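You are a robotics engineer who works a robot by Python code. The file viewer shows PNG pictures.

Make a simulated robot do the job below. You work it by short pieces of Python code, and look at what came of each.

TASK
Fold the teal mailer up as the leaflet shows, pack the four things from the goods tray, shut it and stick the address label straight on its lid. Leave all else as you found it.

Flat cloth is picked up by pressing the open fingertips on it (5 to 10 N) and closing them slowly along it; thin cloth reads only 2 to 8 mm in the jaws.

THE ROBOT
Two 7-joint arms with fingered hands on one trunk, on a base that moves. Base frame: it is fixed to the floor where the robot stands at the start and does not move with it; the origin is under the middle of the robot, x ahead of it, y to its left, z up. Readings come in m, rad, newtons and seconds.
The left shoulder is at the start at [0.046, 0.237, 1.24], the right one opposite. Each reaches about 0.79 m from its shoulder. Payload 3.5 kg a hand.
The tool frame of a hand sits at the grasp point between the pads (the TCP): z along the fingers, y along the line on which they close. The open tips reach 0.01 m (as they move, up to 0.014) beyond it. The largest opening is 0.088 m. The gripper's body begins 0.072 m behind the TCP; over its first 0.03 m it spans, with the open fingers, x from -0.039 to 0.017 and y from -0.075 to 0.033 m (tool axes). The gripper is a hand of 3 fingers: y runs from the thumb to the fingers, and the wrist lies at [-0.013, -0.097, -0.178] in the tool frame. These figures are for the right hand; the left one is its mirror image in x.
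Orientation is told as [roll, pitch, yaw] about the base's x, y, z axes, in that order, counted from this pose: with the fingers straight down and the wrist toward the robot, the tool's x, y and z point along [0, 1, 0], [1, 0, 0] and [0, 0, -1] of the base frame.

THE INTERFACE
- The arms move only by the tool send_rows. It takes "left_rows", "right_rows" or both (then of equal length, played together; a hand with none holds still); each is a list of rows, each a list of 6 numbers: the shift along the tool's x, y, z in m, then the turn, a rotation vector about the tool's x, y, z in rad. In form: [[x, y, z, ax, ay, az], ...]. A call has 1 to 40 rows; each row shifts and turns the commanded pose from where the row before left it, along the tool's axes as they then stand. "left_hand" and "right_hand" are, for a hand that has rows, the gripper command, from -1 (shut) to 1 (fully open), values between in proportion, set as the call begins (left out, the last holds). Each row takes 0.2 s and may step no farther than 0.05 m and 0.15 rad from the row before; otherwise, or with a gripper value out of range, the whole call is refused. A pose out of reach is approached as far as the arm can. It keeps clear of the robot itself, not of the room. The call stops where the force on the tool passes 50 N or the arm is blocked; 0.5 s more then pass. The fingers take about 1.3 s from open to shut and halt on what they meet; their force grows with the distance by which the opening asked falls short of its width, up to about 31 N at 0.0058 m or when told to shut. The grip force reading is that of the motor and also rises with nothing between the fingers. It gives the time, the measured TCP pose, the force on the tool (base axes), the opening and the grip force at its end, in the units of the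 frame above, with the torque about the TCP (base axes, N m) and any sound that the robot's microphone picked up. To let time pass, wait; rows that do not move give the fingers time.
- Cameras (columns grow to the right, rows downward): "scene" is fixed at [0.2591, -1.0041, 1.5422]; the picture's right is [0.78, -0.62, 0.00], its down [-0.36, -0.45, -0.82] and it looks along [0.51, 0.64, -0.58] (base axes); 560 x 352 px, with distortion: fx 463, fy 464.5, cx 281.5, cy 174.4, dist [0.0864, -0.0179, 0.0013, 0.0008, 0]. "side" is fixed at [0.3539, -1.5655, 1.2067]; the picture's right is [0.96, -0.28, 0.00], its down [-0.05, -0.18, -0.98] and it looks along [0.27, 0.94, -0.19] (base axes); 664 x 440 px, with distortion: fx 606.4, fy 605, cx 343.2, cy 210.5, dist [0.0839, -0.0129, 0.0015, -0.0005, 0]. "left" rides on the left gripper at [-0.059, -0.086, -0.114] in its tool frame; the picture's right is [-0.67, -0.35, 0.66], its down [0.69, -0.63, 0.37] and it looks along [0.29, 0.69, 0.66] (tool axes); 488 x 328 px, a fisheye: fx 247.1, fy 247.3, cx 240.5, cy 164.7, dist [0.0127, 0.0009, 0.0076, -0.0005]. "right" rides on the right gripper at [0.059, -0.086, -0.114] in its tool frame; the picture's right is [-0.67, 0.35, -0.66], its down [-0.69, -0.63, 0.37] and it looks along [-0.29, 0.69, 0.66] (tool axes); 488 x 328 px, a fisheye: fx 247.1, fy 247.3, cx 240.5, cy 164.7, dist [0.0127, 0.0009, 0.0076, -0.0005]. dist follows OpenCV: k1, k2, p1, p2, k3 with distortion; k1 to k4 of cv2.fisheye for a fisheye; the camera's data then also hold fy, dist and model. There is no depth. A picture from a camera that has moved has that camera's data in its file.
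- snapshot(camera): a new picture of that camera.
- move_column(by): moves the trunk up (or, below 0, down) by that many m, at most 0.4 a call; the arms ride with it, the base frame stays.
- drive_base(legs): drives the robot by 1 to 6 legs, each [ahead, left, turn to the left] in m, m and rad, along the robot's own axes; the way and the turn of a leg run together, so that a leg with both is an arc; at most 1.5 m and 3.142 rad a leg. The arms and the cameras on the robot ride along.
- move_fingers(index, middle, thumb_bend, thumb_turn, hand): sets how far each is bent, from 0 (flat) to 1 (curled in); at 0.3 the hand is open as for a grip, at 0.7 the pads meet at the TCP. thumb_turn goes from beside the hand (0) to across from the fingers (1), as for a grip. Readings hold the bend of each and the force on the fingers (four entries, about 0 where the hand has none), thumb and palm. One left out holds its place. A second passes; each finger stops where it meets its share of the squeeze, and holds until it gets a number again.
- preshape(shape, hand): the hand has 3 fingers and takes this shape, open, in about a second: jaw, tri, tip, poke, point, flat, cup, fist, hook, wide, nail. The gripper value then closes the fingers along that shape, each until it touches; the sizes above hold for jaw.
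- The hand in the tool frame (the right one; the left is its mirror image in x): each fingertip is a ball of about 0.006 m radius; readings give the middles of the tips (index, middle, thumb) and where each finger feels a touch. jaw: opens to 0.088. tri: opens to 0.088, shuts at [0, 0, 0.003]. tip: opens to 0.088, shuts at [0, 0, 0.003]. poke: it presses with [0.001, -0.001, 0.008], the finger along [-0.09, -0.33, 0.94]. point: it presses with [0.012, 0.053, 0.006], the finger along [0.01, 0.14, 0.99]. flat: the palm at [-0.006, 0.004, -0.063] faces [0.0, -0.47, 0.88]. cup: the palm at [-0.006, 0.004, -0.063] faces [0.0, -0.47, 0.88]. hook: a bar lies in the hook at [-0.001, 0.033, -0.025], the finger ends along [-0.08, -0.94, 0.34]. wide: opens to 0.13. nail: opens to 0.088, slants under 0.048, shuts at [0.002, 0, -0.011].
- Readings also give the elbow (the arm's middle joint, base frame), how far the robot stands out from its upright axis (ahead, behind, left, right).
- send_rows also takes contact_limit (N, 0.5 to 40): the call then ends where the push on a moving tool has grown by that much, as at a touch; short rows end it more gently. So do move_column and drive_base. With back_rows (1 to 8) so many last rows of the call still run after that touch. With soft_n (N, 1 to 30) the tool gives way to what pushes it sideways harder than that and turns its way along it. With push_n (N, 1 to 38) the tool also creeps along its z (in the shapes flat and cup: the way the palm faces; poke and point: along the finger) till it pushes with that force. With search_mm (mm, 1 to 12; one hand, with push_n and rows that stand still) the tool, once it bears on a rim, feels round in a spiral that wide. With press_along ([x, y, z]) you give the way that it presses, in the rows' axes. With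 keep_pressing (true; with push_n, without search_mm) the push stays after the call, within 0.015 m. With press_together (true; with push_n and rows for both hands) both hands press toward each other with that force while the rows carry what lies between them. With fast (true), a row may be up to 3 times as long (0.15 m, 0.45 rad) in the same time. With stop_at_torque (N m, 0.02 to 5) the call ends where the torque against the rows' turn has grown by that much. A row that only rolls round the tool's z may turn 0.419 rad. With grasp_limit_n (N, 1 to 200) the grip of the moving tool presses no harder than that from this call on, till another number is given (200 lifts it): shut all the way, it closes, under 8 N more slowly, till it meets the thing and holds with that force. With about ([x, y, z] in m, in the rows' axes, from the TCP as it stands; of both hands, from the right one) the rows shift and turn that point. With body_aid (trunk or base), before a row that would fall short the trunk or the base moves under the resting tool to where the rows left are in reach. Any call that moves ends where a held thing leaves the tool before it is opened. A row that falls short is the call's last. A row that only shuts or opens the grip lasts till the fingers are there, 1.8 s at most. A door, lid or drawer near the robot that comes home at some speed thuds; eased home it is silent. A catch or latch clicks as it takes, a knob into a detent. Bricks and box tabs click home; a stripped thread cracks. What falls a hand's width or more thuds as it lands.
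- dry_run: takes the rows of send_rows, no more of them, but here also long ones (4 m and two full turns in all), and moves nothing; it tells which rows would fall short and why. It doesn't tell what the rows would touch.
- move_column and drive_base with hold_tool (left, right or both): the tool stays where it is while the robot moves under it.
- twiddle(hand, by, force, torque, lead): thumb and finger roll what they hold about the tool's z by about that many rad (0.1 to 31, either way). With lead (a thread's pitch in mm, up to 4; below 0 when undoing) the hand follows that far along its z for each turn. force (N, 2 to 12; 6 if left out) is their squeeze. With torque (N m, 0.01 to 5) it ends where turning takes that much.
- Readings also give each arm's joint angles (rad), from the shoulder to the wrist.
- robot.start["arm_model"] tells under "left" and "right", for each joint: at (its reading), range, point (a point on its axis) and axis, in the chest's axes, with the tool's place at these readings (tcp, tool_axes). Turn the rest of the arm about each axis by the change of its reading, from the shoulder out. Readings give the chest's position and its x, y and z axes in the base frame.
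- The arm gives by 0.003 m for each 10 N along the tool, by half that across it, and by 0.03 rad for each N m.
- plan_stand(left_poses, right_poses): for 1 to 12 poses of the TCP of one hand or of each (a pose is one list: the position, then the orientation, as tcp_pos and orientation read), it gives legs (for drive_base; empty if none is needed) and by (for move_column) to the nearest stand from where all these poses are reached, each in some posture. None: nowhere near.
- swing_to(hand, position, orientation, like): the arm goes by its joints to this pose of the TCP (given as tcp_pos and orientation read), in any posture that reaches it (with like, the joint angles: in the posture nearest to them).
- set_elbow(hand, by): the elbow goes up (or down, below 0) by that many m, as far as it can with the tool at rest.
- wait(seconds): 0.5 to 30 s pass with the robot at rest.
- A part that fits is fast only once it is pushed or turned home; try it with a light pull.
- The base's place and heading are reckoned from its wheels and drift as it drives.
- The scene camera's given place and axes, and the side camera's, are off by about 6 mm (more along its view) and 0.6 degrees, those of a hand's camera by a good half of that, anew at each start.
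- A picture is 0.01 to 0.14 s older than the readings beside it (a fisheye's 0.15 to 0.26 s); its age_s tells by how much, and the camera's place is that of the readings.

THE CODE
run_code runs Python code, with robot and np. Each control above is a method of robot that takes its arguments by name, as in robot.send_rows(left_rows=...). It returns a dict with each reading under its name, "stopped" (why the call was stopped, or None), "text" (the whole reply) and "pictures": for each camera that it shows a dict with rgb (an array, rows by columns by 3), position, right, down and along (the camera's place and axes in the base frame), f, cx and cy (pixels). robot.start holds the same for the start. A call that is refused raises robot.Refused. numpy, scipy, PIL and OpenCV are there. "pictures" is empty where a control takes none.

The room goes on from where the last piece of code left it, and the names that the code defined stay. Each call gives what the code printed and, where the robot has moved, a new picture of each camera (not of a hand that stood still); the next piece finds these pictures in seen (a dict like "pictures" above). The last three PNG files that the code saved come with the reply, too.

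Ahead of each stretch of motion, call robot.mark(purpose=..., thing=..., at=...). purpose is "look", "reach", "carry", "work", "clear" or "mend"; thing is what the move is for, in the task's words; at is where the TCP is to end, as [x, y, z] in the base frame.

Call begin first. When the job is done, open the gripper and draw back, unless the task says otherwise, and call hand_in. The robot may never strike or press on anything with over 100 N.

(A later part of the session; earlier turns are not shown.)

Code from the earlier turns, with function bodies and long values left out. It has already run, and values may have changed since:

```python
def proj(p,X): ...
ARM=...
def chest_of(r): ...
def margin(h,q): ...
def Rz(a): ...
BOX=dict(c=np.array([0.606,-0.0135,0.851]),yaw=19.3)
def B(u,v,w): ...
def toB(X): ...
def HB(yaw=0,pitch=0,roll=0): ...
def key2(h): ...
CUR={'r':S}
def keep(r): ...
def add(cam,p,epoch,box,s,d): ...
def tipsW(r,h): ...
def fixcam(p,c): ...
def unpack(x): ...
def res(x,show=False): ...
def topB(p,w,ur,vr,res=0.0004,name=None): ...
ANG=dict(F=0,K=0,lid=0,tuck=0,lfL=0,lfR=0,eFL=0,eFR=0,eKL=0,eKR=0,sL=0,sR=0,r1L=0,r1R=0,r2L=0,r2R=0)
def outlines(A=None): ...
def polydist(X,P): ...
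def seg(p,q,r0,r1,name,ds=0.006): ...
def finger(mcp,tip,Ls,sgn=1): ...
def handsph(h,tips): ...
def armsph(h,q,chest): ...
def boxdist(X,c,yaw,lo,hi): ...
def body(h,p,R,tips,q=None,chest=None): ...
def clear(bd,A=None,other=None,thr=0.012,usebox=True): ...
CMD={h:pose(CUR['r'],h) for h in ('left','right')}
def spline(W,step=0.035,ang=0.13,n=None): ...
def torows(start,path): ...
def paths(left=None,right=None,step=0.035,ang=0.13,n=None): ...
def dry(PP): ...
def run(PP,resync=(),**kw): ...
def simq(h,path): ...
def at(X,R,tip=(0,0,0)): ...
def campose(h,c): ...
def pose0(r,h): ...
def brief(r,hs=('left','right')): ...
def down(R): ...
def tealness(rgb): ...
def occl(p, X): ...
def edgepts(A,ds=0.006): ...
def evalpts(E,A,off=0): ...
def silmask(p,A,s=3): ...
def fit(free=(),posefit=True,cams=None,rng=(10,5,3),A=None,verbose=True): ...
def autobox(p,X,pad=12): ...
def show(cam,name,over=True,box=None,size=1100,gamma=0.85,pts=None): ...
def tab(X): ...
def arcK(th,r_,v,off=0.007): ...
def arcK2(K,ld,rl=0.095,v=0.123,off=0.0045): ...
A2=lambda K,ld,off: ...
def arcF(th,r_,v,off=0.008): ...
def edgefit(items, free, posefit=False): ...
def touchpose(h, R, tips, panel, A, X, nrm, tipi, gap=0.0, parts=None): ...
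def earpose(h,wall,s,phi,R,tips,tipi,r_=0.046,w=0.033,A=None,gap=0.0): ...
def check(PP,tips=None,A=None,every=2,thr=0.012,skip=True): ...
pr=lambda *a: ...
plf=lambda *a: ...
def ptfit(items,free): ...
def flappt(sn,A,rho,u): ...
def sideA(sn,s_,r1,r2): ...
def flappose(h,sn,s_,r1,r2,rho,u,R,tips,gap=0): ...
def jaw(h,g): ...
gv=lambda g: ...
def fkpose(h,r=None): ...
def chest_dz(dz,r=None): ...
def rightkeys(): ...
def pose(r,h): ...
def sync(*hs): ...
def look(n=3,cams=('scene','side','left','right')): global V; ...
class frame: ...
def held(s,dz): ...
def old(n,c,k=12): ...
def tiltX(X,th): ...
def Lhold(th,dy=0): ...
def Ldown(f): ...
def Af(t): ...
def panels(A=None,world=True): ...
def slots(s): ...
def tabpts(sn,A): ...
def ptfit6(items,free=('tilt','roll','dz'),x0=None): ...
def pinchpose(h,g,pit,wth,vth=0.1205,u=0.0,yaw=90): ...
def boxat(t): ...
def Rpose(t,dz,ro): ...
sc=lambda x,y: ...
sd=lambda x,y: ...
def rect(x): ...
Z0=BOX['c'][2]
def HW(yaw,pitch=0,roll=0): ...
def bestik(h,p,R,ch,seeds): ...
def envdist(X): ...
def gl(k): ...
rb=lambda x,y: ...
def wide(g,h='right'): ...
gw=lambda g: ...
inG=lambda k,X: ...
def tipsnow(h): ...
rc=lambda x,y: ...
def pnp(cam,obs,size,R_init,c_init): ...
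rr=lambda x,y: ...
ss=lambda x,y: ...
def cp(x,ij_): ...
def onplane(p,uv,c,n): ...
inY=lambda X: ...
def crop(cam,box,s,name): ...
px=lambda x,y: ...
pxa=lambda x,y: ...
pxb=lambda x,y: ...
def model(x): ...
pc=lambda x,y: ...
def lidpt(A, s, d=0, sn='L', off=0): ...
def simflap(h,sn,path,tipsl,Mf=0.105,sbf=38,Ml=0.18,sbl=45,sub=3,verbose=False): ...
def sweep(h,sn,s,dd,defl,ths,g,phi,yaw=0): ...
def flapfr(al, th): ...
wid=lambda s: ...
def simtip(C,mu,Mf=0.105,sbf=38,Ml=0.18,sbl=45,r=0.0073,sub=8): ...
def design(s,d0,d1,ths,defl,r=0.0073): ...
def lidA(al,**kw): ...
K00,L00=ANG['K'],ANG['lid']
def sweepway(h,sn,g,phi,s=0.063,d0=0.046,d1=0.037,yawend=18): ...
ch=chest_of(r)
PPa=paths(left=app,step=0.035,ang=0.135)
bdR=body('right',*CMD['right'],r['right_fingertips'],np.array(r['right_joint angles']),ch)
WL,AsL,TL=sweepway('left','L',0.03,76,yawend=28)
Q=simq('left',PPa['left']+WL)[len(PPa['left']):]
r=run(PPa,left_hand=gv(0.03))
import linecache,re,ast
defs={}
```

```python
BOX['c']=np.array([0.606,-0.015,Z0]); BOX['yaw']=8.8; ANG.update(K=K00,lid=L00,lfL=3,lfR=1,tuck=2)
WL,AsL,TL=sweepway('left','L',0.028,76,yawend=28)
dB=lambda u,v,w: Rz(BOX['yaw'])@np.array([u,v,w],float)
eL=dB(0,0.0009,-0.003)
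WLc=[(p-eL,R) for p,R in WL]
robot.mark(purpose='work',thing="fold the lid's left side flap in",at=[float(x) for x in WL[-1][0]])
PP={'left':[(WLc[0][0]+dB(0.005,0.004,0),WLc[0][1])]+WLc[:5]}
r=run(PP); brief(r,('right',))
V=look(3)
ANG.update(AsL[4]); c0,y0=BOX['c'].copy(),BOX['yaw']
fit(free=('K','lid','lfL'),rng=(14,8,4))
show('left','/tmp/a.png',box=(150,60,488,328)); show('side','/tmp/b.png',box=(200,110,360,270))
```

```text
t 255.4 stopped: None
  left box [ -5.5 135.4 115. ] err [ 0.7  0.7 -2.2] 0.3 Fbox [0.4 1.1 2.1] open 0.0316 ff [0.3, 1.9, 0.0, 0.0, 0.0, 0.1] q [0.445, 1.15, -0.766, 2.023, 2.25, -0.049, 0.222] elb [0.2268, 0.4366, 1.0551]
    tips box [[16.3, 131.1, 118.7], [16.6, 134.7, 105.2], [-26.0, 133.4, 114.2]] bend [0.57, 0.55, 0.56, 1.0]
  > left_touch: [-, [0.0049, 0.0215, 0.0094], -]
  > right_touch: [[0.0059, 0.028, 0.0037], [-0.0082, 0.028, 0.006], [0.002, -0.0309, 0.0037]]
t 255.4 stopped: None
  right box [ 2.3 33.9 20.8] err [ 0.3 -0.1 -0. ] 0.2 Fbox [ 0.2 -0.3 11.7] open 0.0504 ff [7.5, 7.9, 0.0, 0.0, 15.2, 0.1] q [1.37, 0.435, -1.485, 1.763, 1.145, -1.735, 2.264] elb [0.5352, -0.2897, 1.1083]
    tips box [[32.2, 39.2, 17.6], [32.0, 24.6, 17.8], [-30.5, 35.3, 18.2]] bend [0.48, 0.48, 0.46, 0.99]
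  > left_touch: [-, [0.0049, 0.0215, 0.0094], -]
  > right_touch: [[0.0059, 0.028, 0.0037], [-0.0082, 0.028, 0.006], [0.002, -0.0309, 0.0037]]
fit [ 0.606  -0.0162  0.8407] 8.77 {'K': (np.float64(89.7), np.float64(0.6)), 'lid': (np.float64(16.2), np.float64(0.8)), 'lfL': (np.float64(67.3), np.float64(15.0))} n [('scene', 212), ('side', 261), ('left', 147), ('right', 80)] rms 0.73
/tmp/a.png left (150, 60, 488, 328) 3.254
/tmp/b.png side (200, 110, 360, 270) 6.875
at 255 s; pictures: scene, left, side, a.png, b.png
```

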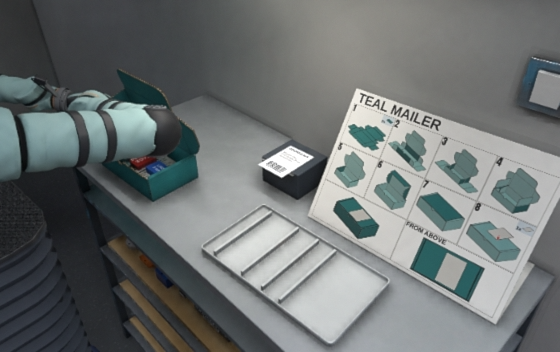

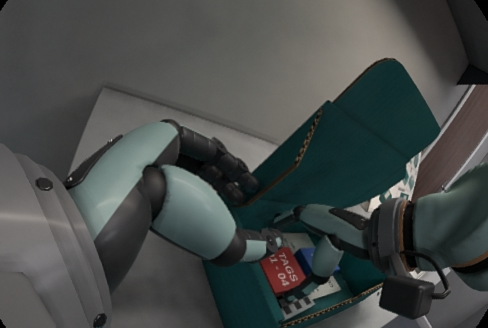

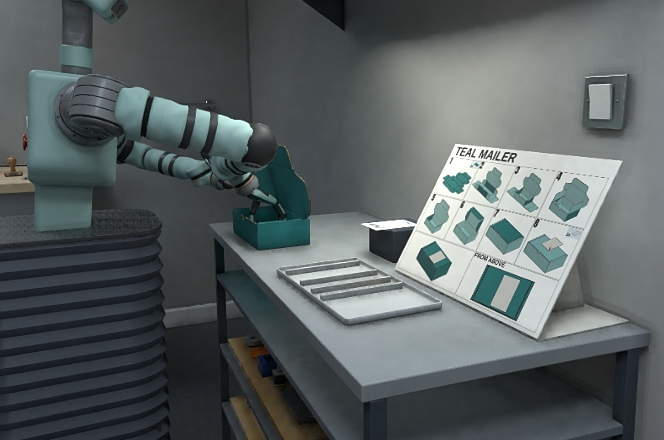

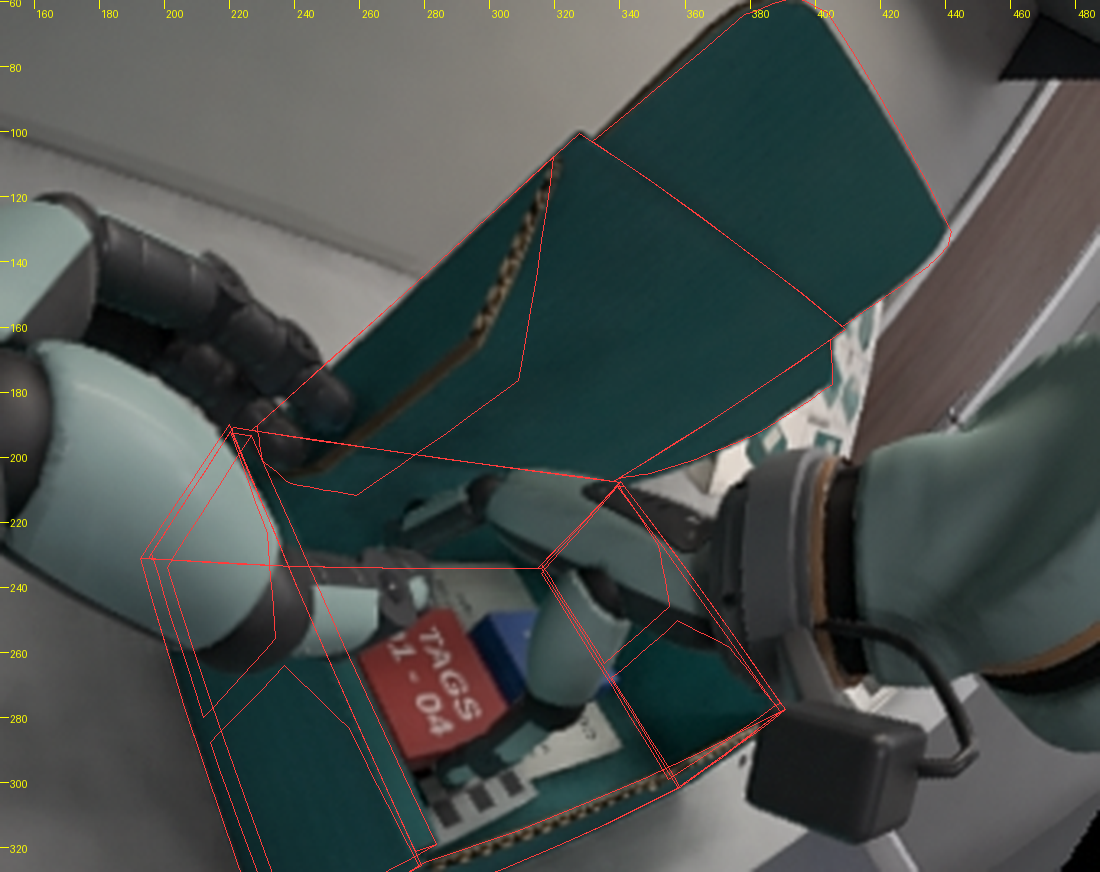

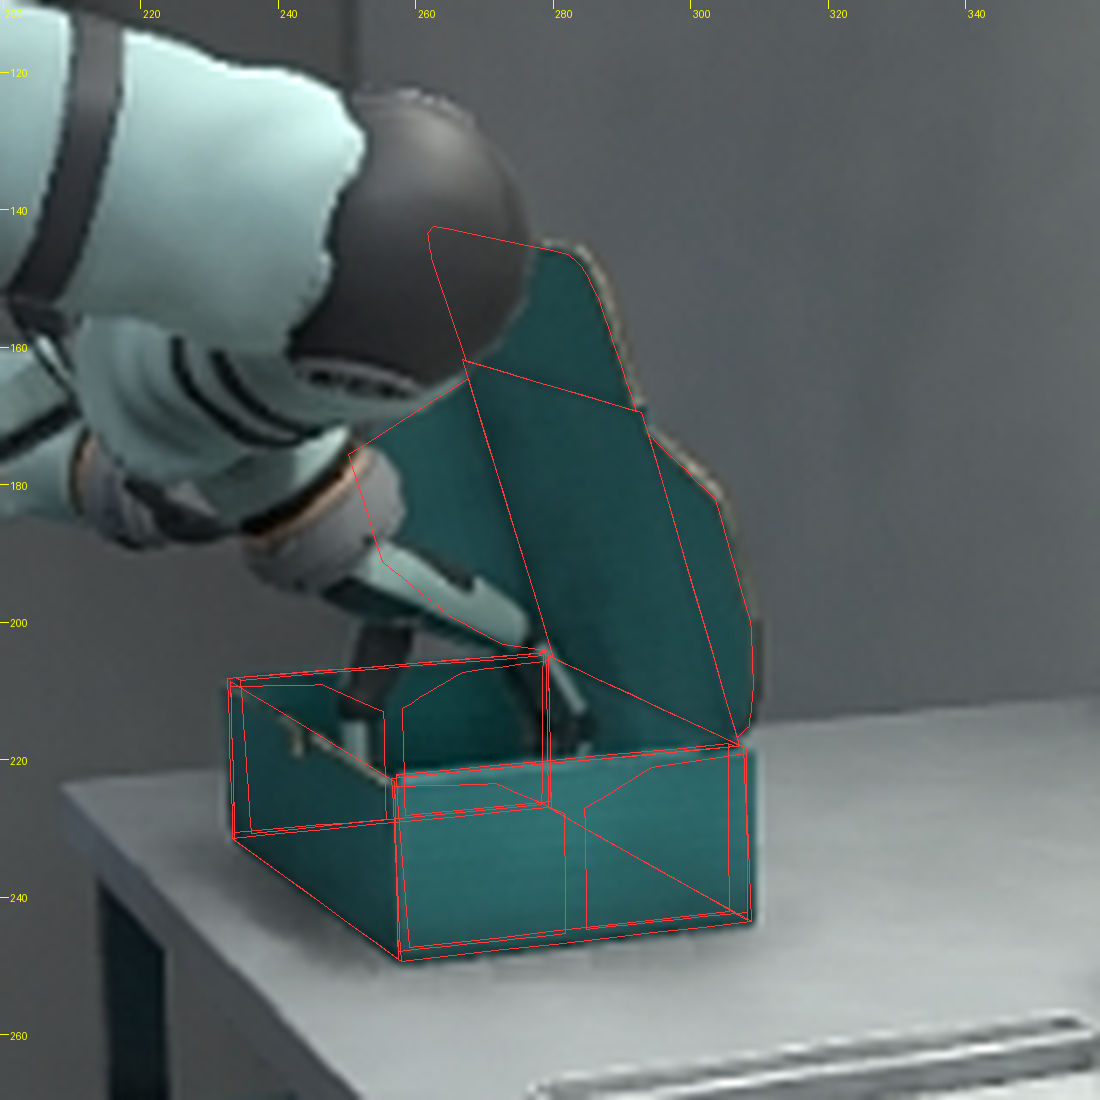

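```python
BOX['c']=np.array([0.606,-0.0156,Z0])
for th in (50,54,58,62):
    A={'lfL':th}; print(th,proj(V['left'],[lidpt(A,0.104,0.055),lidpt(A,0.058,0.055)]).round(1).tolist())
def inflap(A,X,sn):
    o=lidpt(A,0,0,sn); M=np.array([lidpt(A,1,0,sn)-o,lidpt(A,0,1,sn)-o,lidpt(A,0,0,sn,1)-o]); return ((np.array(X)-o)@M.T*1000).round(1)
for th in (54,58): print(inflap({'lfL':th},tipsW(CUR['r'],'left'),'L').tolist())
```

```text
50 [[287.2, 158.8], [239.3, 198.2]]
54 [[292.2, 163.4], [243.7, 201.9]]
58 [[297.1, 167.7], [248.1, 205.2]]
62 [[302.0, 171.6], [252.6, 208.3]]
[[65.0, 44.8, 3.9], [51.9, 49.7, 4.8], [72.3, 80.1, -18.9]]
[[65.0, 44.4, 7.1], [51.9, 49.2, 8.3], [72.3, 81.2, -13.2]]
at 255 s; pictures: none, as the robot has not moved
```

```python
def sweepway(h,sn,g,phi,ths,defl,ds,ss,yawend=28):
    sg=1 if sn=='L' else -1; T=jaw(h,g); W=[]; As=[]
    for th,al,d,s in zip(ths,defl,ds,ss):
        A=lidA(al,**{'lf'+sn:th}); R=HB(sg*yawend*np.clip((th-57)/83,0,1),0,-phi*sg)
        X=lidpt(A,s,d,sn); n=(lidpt(A,s,d,sn,0.01)-X)/0.01
        P=panels(A)['lf'+sn]; Sx,Sr,Sn=handsph(h,T); k=np.array([q[:5] in('index','middl') for q in Sn]); Sx,Sr=Sx[k]@R.T,Sr[k]; p0=X-R@((T[0]+T[1])/2)
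        for dd in np.arange(0.04,-0.02,-0.00025):
            if (polydist(Sx+p0+n*dd,P)-Sr-0.0013).min()<=0: break
        W.append((p0+n*dd,R)); As.append(A)
    return W,As,T
ths=[68,80,92,104,115,125,133,140]; df=[14,9,3,-3,-7,-11,-14,-16]
WL2,As2,TL=sweepway('left','L',0.031,76,ths,df,np.linspace(0.0452,0.038,8),np.linspace(0.0595,0.063,8))
eL=dB(0.0005,0.0007,-0.0024)
PP={'left':[(p-eL,R) for p,R in WL2]}
print([(toB(p)*1000).round(0).tolist() for p,R in WL2]); print(np.abs(np.array(torows(CMD['left'],PP['left']))).max(0))
r=run(PP); brief(r,('right',))
V=look(3)
ANG.update(As2[-1])
fit(free=('K','lid'),rng=(14,8,4))
show('left','/tmp/a.png',box=(150,40,488,328)); show('side','/tmp/b.png',box=(200,110,360,270)); show('scene','/tmp/c.png',box=(70,40,240,210))
for th in (134,140): print(inflap({'lfL':th},tipsW(CUR['r'],'left'),'L').tolist())
```

```text
[[-5.0, 128.0, 119.0], [-1.0, 118.0, 123.0], [6.0, 107.0, 128.0], [15.0, 97.0, 133.0], [22.0, 87.0, 135.0], [31.0, 80.0, 137.0], [38.0, 74.0, 137.0], [45.0, 70.0, 137.0]]
[7.65762570e-03 6.24496948e-03 1.05117496e-02 6.85555582e-02
 1.39417428e-17 1.70928204e-02]
t 257.5 stopped: None
  left box [ 43.9  70.5 139.5] err [-0.3  1.4 -0.2] 0.3 Fbox [-1.8  3.8  1.6] open 0.031 ff [3.6, 0.0, 0.1, 0.0, 0.0, 0.1] q [0.915, 0.983, -1.264, 2.157, 2.442, 1.108, -0.394] elb [0.3373, 0.3968, 1.0711]
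    tips box [[65.2, 76.8, 143.0], [62.6, 79.4, 129.4], [26.7, 59.2, 138.8]] bend [0.56, 0.57, 0.56, 1.0]
  > left_touch: [[-0.009, 0.0215, 0.0103], -, -]
  > right_touch: [[0.0046, 0.0276, 0.0047], [-0.0082, 0.0278, 0.0059], [0.0008, -0.0313, 0.0038]]
t 257.5 stopped: None
  right box [ 2.9 34.3 22.3] err [ 0.9 -0.3  1.5] 0.4 Fbox [-0.5 -1.1 11.2] open 0.0496 ff [7.5, 8.6, 0.1, 0.0, 14.4, 0.0] q [1.37, 0.433, -1.487, 1.761, 1.143, -1.737, 2.267] elb [0.5352, -0.2897, 1.1083]
    tips box [[32.8, 39.6, 19.3], [32.6, 25.0, 19.4], [-30.5, 34.8, 20.6]] bend [0.48, 0.48, 0.48, 0.99]
  > left_touch: [[-0.009, 0.0215, 0.0103], -, -]
  > right_touch: [[0.0046, 0.0276, 0.0047], [-0.0082, 0.0278, 0.0059], [0.0008, -0.0313, 0.0038]]
fit [ 0.6058 -0.0156  0.8407] 7.83 {'K': (np.float64(79.4), np.float64(0.6)), 'lid': (np.float64(-2.9), np.float64(0.8))} n [('scene', 233), ('side', 318), ('left', 98), ('right', 98)] rms 0.75
/tmp/a.png left (150, 40, 488, 328) 3.254
/tmp/b.png side (200, 110, 360, 270) 6.875
/tmp/c.png scene (70, 40, 240, 210) 6.471
[[73.1, 40.0, 4.8], [59.2, 37.9, 6.2], [60.1, 78.8, 16.8]]
[[73.1, 39.3, 8.9], [59.2, 37.0, 10.1], [60.1, 76.6, 24.9]]
at 257 s; pictures: scene, left, side, a.png, b.png, c.png
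```

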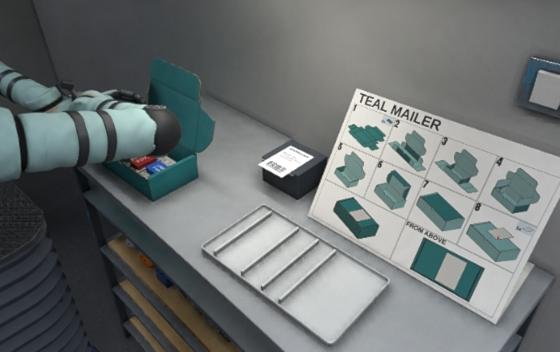

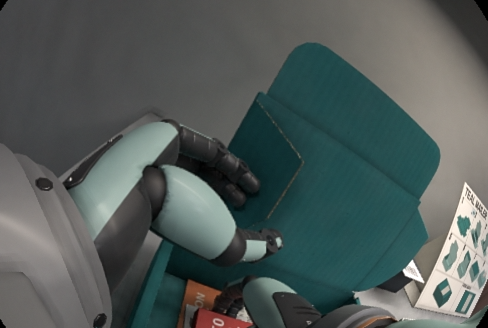

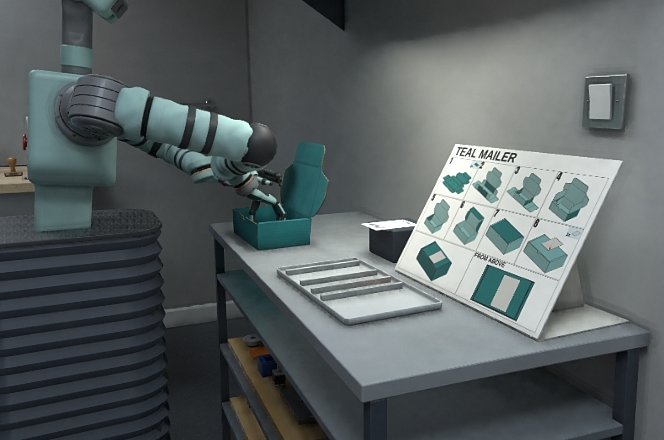

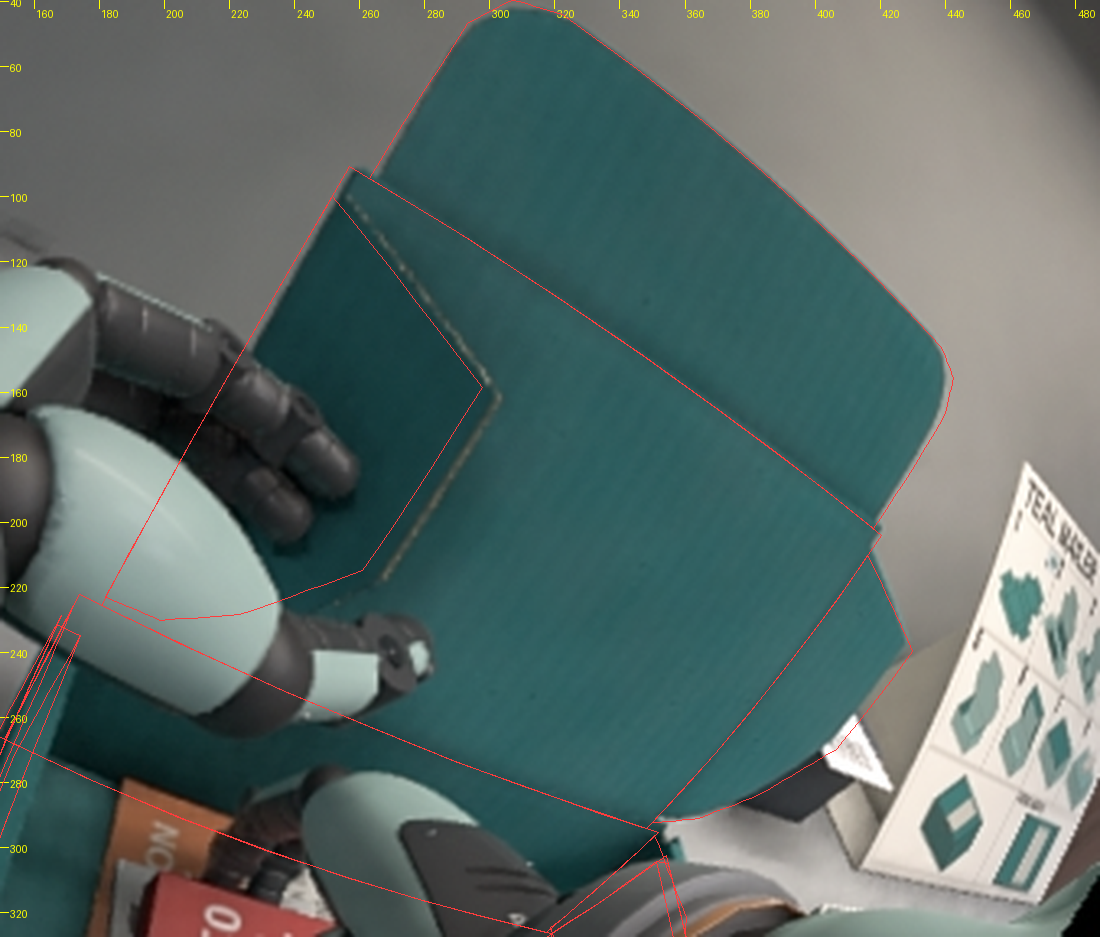

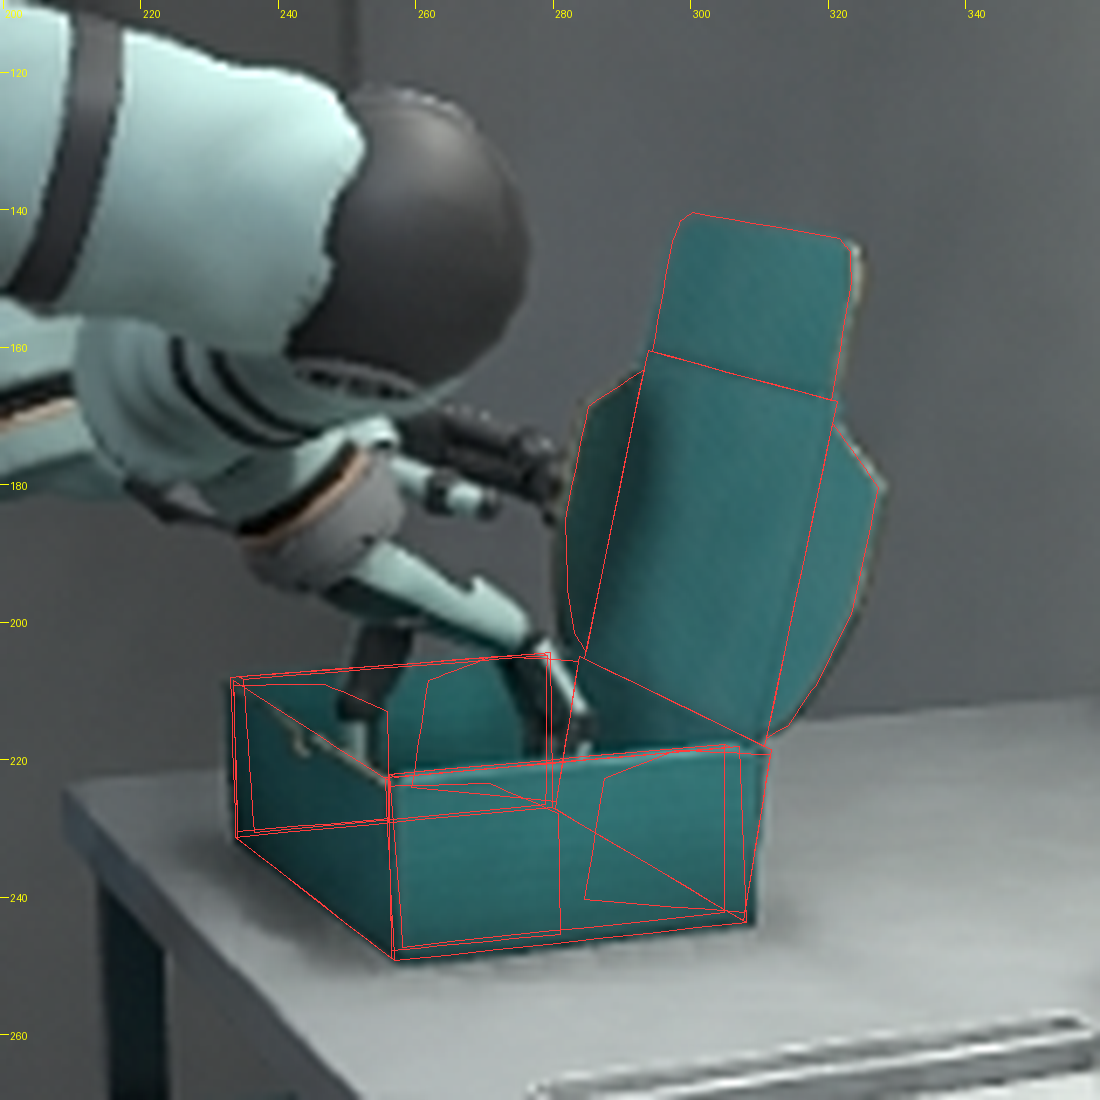

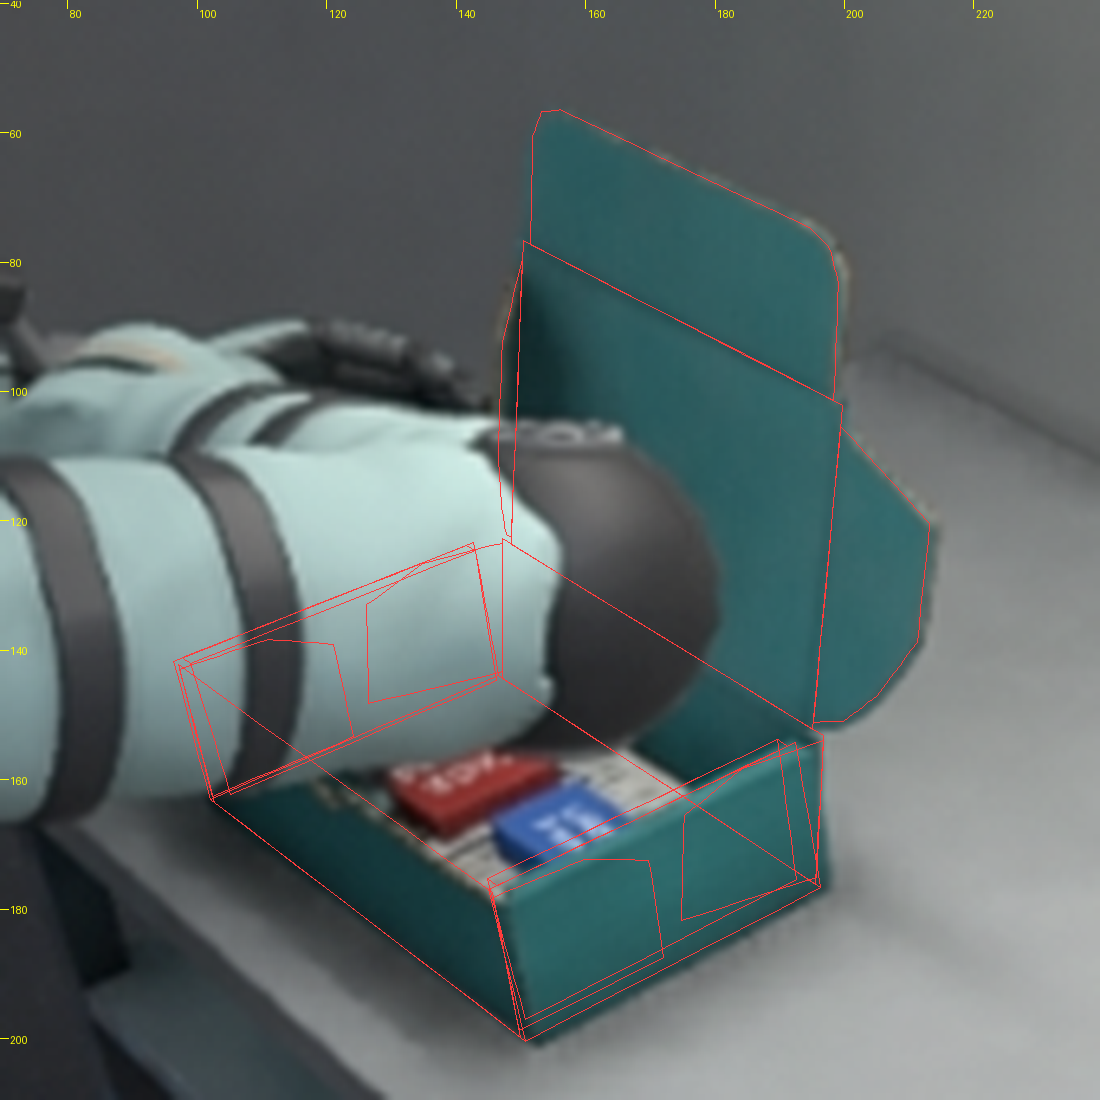

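```python
fitL=(BOX['c'].copy(),BOX['yaw'])
BOX['c']=np.array([0.606,-0.0156,Z0]); BOX['yaw']=8.5
p,R=CMD['left']
Wb,Ab,_=sweepway('left','L',0.031,76,[125,108,92,80],[-9,-3,0,0],[0.039,0.040,0.041,0.041],[0.064]*4)
Wb=[(q,R) for q,_ in Wb]
PP={'left':[(p+dB(0.002,-0.0025,0),R),(p+dB(0.002,-0.0025,0),R)]+[(q+dB(0,0.003,0.001),R_) for q,R_ in Wb]}
print([(toB(p)*1000).round(0).tolist() for p,R in PP['left']])
r=run(PP); brief(r,('right',))
V=look(3)
ANG.update(lidA(0,lfL=98))
fit(free=('K','lid','lfL'),rng=(10,6,3))
show('left','/tmp/a.png',box=(150,40,488,328)); show('side','/tmp/b.png',box=(200,110,360,270))
```

```text
[[46.0, 67.0, 140.0], [46.0, 67.0, 140.0], [29.0, 83.0, 139.0], [18.0, 97.0, 137.0], [13.0, 110.0, 135.0], [16.0, 120.0, 135.0]]
t 259.1 stopped: None
  left box [ 17.8 119.6 134.7] err [ 2.2 -0.8 -0. ] 0.4 Fbox [ 0.4  0.1 -0.6] open 0.0309 ff [0.1, 0.0, 0.1, 0.1, 0.0, 0.0] q [0.805, 1.157, -1.241, 2.257, 2.368, 1.023, -0.284] elb [0.2902, 0.429, 1.0925]
    tips box [[39.1, 126.0, 138.2], [36.4, 128.6, 124.6], [0.6, 108.3, 134.0]] bend [0.57, 0.57, 0.56, 1.0]
  > right_touch: [[0.0062, 0.028, 0.004], [-0.0081, 0.028, 0.006], [0.0013, -0.0309, 0.0047]]
t 259.1 stopped: None
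  right box [ 2.9 34.5 22.7] err [ 1.1 -0.1  1.8] 0.4 Fbox [ 1.  -0.2 11.3] open 0.0498 ff [7.6, 8.4, 0.1, 0.1, 14.9, 0.0] q [1.37, 0.433, -1.485, 1.761, 1.145, -1.737, 2.267] elb [0.5352, -0.2897, 1.1083]
    tips box [[32.8, 39.8, 19.5], [32.7, 25.2, 19.7], [-29.8, 34.5, 19.3]] bend [0.48, 0.48, 0.47, 1.0]
  > right_touch: [[0.0062, 0.028, 0.004], [-0.0081, 0.028, 0.006], [0.0013, -0.0309, 0.0047]]
fit [ 0.606  -0.0153  0.8407] 7.92 {'K': (np.float64(80.5), np.float64(0.6)), 'lid': (np.float64(3.6), np.float64(0.8)), 'lfL': (np.float64(88.9), np.float64(4.8))} n [('scene', 218), ('side', 303), ('left', 115), ('right', 83)] rms 0.64
/tmp/a.png left (150, 40, 488, 328) 3.254
/tmp/b.png side (200, 110, 360, 270) 6.875
at 259 s; pictures: scene, left, side, a.png, b.png
```

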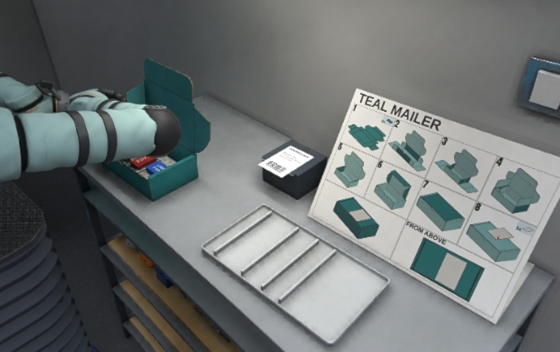

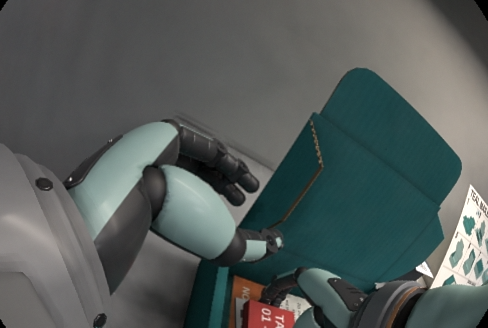

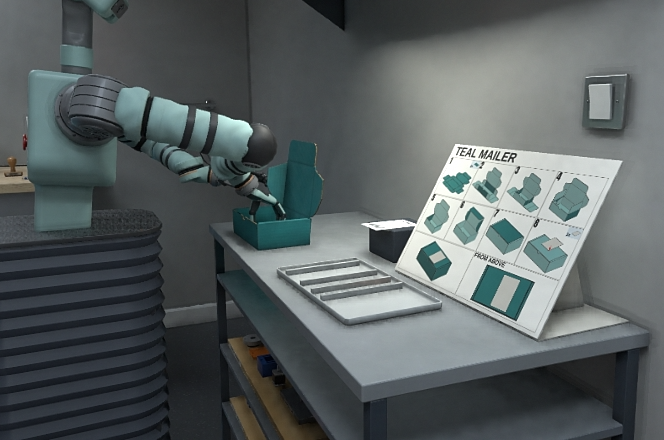

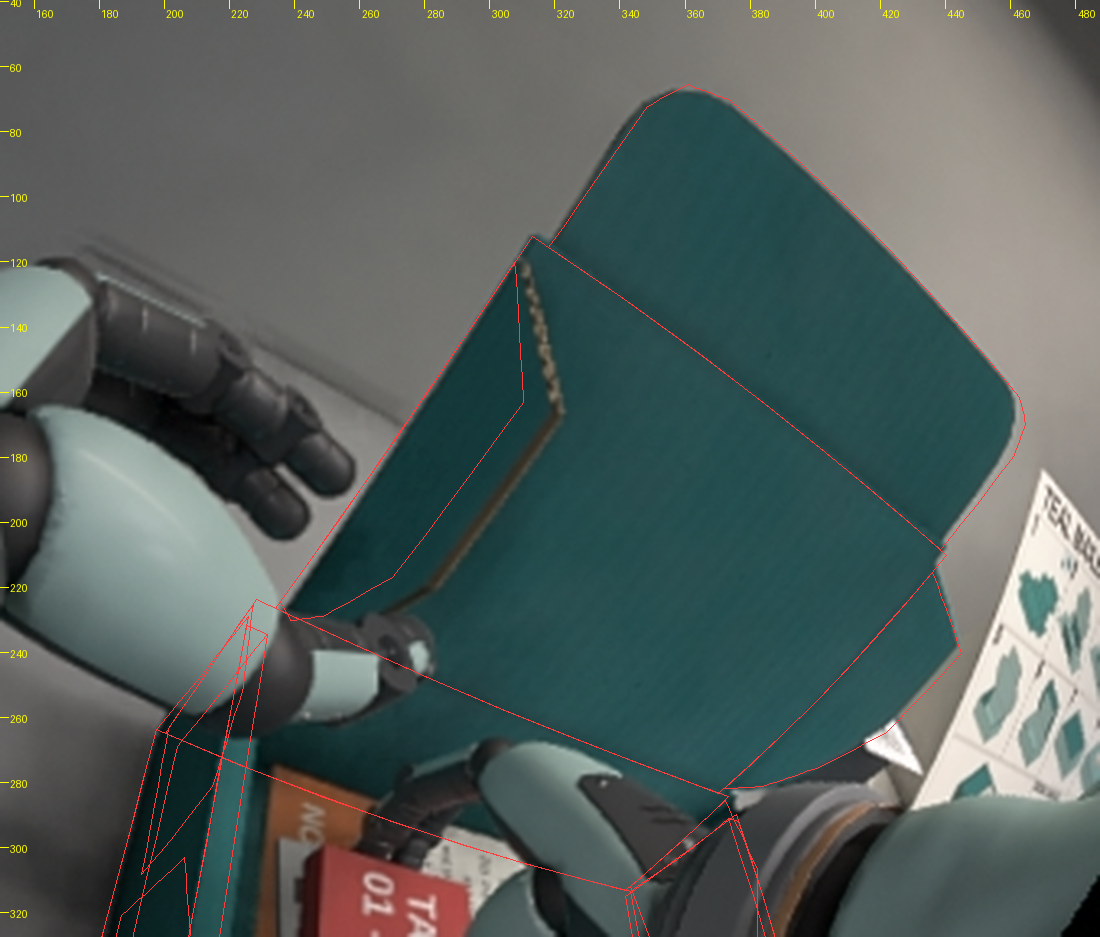

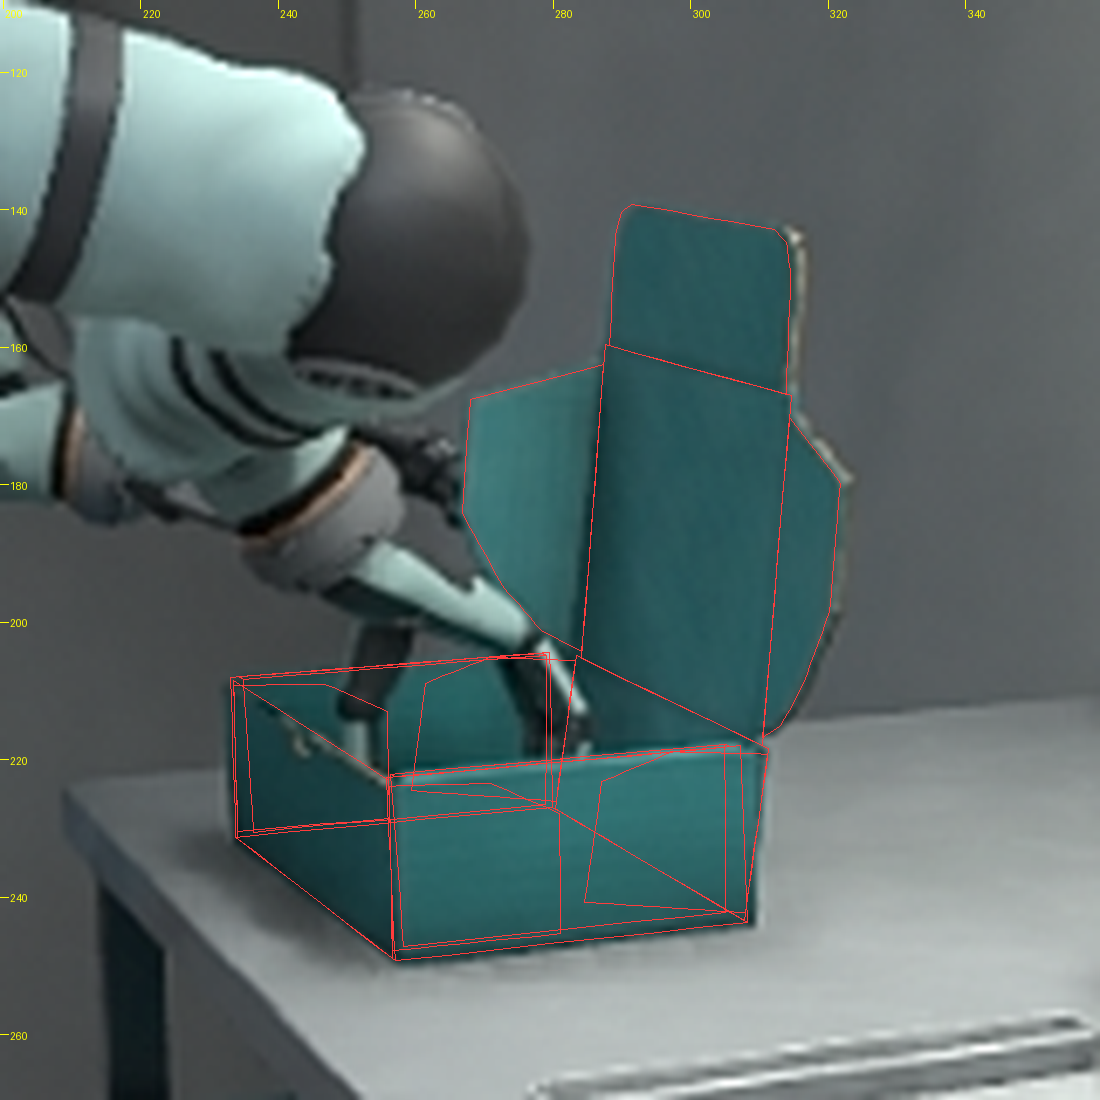

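```python
ANG['lfL']=97; BOX['yaw']=8.2
K00,L00=ANG['K'],ANG['lid']
def lidA(al,**kw):
    dk=float(np.clip(al*0.45,-2,90-K00)); return {'K':K00+dk,'lid':L00+al-dk,**kw}
print(K00,L00); sync('right'); pR,RR=CMD['right']; pL,RL=CMD['left']
thsR=[3,14,26,40,54,68,80,92,104,115,125,133,140]; dfR=[0,9,17,23,22,17,11,5,-1,-5,-8,-10,-12]
WR,AsR,TR=sweepway('right','R',0.03,76,thsR,dfR,np.linspace(0.046,0.038,13),[0.063]*13)
Rl=HB(0,0,0); Pl=B(0.001,0.032,0.034)
L1=paths(left=[(B(-0.012,0.135,0.15),HB(20,0,-50))],n=7)['left']
R1=[(pR,RR)]*4+[(pR+np.array([0,0,z]),RR) for z in (0.008,0.024,0.046)]
PP1={'left':L1,'right':R1}
sv=dict(CMD); CMD['left'],CMD['right']=L1[-1],R1[-1]
PP2=paths(left=[(B(-0.028,0.115,0.15),HB(10,0,-26)),(B(-0.02,0.06,0.125),HB(2,0,-5)),(Pl+np.array([0,0,0.045]),Rl),(Pl+np.array([0,0,0.008]),Rl)],
          right=[(B(-0.004,0.005,0.105),HB(0,0,4)),(B(-0.008,-0.09,0.122),HB(0,0,24)),(B(0.018,-0.185,0.13),HB(0,0,55)),(WR[0][0]+dB(0.006,-0.028,0),HB(0,0,73)),(WR[0][0]+dB(0.006,-0.016,0),WR[0][1])],step=0.035,ang=0.13)
CMD.update(sv)
PP={h:PP1[h]+PP2[h] for h in PP1}; print(len(PP2['left']))
check(PP,tips={'left':jaw('left',0.026),'right':wide(0.05)},every=2,thr=0.02); dry(PP)
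r=CUR['r']; ch=chest_of(r)
QL=simq('left',PP['left'])[-1][0]; bdL=body('left',Pl,Rl,jaw('left',0.026),QL,ch)
Q=simq('right',PP['right']+WR)[len(PP['right']):]
for (p,R),A,(q,e) in zip(WR,AsR,Q):
    bd=body('right',p,R,TR,q,ch); print((toB(p)*1000).round(0),A['lfR'],'m%.2f e%.3f'%(margin('right',q),e),clear(bd,A,bdL,0.012),'| L:',clear(bdL,A,None,0.015))
```

```text
80.54449264867755 3.5789546751204715
12
0 left m0.23 e0.000 
0 right m0.76 e0.000 middle3~base:11 index3~base:12 thumb2~base:12 middle3~table:13 index3~table:14 thumb2~table:14 middle1~K:16 middle2~K:16 middle3~K:18 middle1~lid:20 middle2~lid:20
2 left m0.17 e0.000 
2 right m0.77 e0.000 middle3~base:11 index3~base:12 thumb2~base:12 middle3~table:13 index3~table:14 thumb2~table:14 middle1~K:16 middle2~K:16 middle3~K:18 middle1~lid:20 middle2~lid:20
4 left m0.09 e0.000 
4 right m0.75 e0.000 middle1~K:17 middle2~K:17 middle1~lid:18 middle2~lid:18 middle3~K:19 middle3~base:19 index3~base:20
6 left m0.01 e0.000 
6 right m0.70 e0.000 
8 left m0.00 e0.000 
8 right m0.46 e0.000 
10 left m0.00 e0.028 
10 right m0.29 e0.000 
12 left m0.00 e0.061 index1~lfL:17 index2~lfL:17 index3~lfL:20
12 right m0.29 e0.000 
14 left m0.00 e0.095 middle1~lfL:9 middle2~lfL:9 middle3~lfL:18
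14 right m0.42 e0.000 
16 left m0.00 e0.119 
16 right m0.65 e0.000 index3~lfR:19
18 left m0.00 e0.109 
18 right m0.62 e0.000 index3~lfR:15 middle3~lfR:17
left hand would fall short: row 10, 11, 12, 13, 14, 15, 16, 17 (row 10: joint 3, 5 at its end (1 is at the shoulder); short by 0.004 m and 0.052 rad; the last pose is in reach with the trunk moved by -0.1 m; with body_aid the robot looks for a place from which the rows are in reach)
left fingertips at the last pose, as now bent (base frame): [[0.624, 0.014, 0.878], [0.622, 0.028, 0.878], [0.582, 0.013, 0.879]]
right fingertips at the last pose, as now bent (base frame): [[0.732, -0.161, 0.968], [0.733, -0.164, 0.954], [0.67, -0.171, 0.964]]
[  68. -151.  130.] 3 m0.72 e0.000 index3~lfR:0 middle3~lfR:1 index2~lfR:11 | L: 
[  44. -150.  131.] 14 m0.71 e0.000 index3~lfR:0 middle3~lfR:0 | L: 
[  23. -148.  128.] 26 m0.63 e0.000 middle3~lfR:0 index3~lfR:1 | L: 
[   6. -143.  122.] 40 m0.58 e0.000 middle3~lfR:0 index3~lfR:1 | L: middle1~K:15 middle1~lid:15 middle2~K:15 middle2~lid:15
[  -1. -136.  120.] 54 m0.55 e0.000 index3~lfR:0 middle3~lfR:0 | L: middle1~K:15 middle1~lid:15 middle2~K:15 middle2~lid:15
[  -0. -127.  123.] 68 m0.49 e0.000 index3~lfR:0 middle3~lfR:2 | L: 
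[   5. -117.  127.] 80 m0.45 e0.000 index3~lfR:0 middle3~lfR:3 | L: 
[  13. -108.  131.] 92 m0.43 e0.000 index3~lfR:0 middle3~lfR:3 | L: 
[ 23. -97. 135.] 104 m0.41 e0.000 index3~lfR:0 middle3~lfR:3 index2~lfR:11 middle2~lfR:12 | L: 
[ 32. -88. 136.] 115 m0.41 e0.000 index3~lfR:0 middle3~lfR:2 middle2~lfR:9 index2~lfR:10 | L: 
[ 39. -80. 137.] 125 m0.41 e0.000 index3~lfR:0 middle3~lfR:2 middle2~lfR:7 index2~lfR:9 | L: 
[ 45. -74. 137.] 133 m0.42 e0.000 index3~lfR:0 middle3~lfR:1 middle2~lfR:5 index2~lfR:7 | L: 
[ 51. -70. 136.] 140 m0.43 e0.000 index3~lfR:0 middle3~lfR:0 middle2~lfR:3 index2~lfR:6 | L:
at 259 s; pictures: scene, side
```

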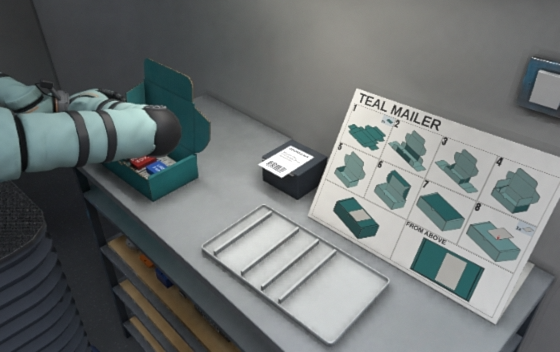

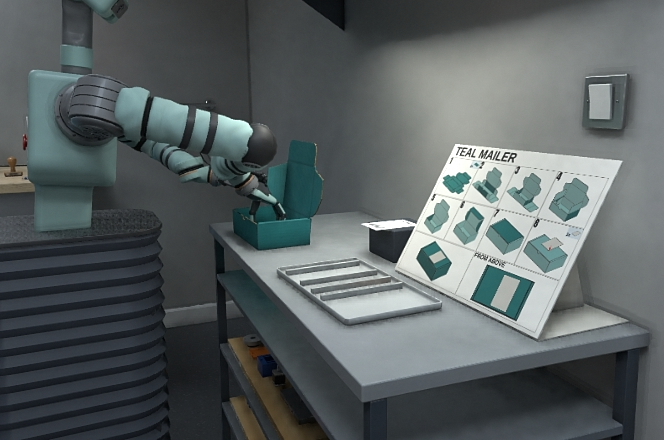

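```python
print(ARM['left']['rng'].round(2).tolist())
def tryL(W,n=None,verbose=False):
    PPx=paths(left=W,step=0.035,ang=0.14,n=n); Q=simq('left',PPx['left'])
    if verbose:
        for (p,R),(q,e) in zip(PPx['left'],Q): print((toB(p)*1000).round(0),q.round(2),round(e,3))
    return len(Q),round(min(margin('left',q) for q,e in Q),2),round(max(e for q,e in Q),3),round(max(np.abs(Q[i+1][0]-Q[i][0]).max() for i in range(len(Q)-1)),2),Q[-1][0].round(2)
for y1,r1 in ((0,-62),(-12,-55),(-20,-50),(-30,-45)):
  for yf in (0,-15,-30):
    Rl=HB(yf,0,0)
    W=[(B(-0.008,0.135,0.135),HB(y1,0,r1)),(B(-0.025,0.10,0.125),HB(min(y1,yf)-3,0,-22)),(B(-0.012,0.05,0.10),HB(yf,0,-3)),(Pl+np.array([0,0,0.04]),Rl),(Pl+np.array([0,0,0.008]),Rl)]
    print(y1,r1,yf,tryL(W))
```

```text
[[-1.15, 2.97], [-0.4, 2.57], [-2.57, 2.57], [0.03, 2.51], [-2.86, 2.86], [-2.86, 2.86], [-3.0, 3.0]]
0 -62 0 (14, np.float64(0.0), np.float64(0.147), np.float64(0.36), array([ 2.09,  0.49, -2.57,  2.07,  2.86,  0.77, -0.22]))
0 -62 -15 (14, np.float64(0.0), np.float64(0.074), np.float64(0.28), array([ 2.12,  0.4 , -2.57,  2.01,  2.86,  0.78, -0.35]))
0 -62 -30 (15, np.float64(0.0), np.float64(0.031), np.float64(0.46), array([ 2.17,  0.37, -2.57,  1.93,  2.86,  0.56, -0.38]))
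-12 -55 0 (15, np.float64(0.0), np.float64(0.115), np.float64(0.54), array([ 2.24,  0.14, -2.57,  2.04,  2.86,  0.94,  0.1 ]))
-12 -55 -15 (15, np.float64(0.0), np.float64(0.075), np.float64(0.47), array([ 2.12,  0.4 , -2.57,  2.01,  2.86,  0.78, -0.35]))
-12 -55 -30 (15, np.float64(0.0), np.float64(0.031), np.float64(0.53), array([ 2.17,  0.37, -2.57,  1.93,  2.86,  0.56, -0.38]))
-20 -50 0 (16, np.float64(0.28), np.float64(0.0), np.float64(0.68), array([ 1.5 ,  0.63, -1.62,  1.93,  1.17, -1.6 ,  2.31]))
-20 -50 -15 (15, np.float64(0.28), np.float64(0.0), np.float64(0.66), array([ 1.49,  0.7 , -1.64,  1.96,  1.04, -1.35,  1.99]))
-20 -50 -30 (15, np.float64(0.28), np.float64(0.0), np.float64(0.27), array([ 1.48,  0.77, -1.64,  1.95,  0.98, -1.09,  1.64]))
-30 -45 0 (18, np.float64(0.28), np.float64(0.0), np.float64(0.36), array([ 1.4 ,  0.63, -1.52,  1.93,  1.16, -1.69,  2.27]))
-30 -45 -15 (17, np.float64(0.28), np.float64(0.0), np.float64(0.32), array([ 1.38,  0.71, -1.51,  1.96,  1.05, -1.44,  1.93]))
-30 -45 -30 (16, np.float64(0.28), np.float64(0.0), np.float64(0.31), array([ 1.36,  0.77, -1.5 ,  1.95,  1.01, -1.18,  1.56]))
at 259 s; pictures: none, as the robot has not moved
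```

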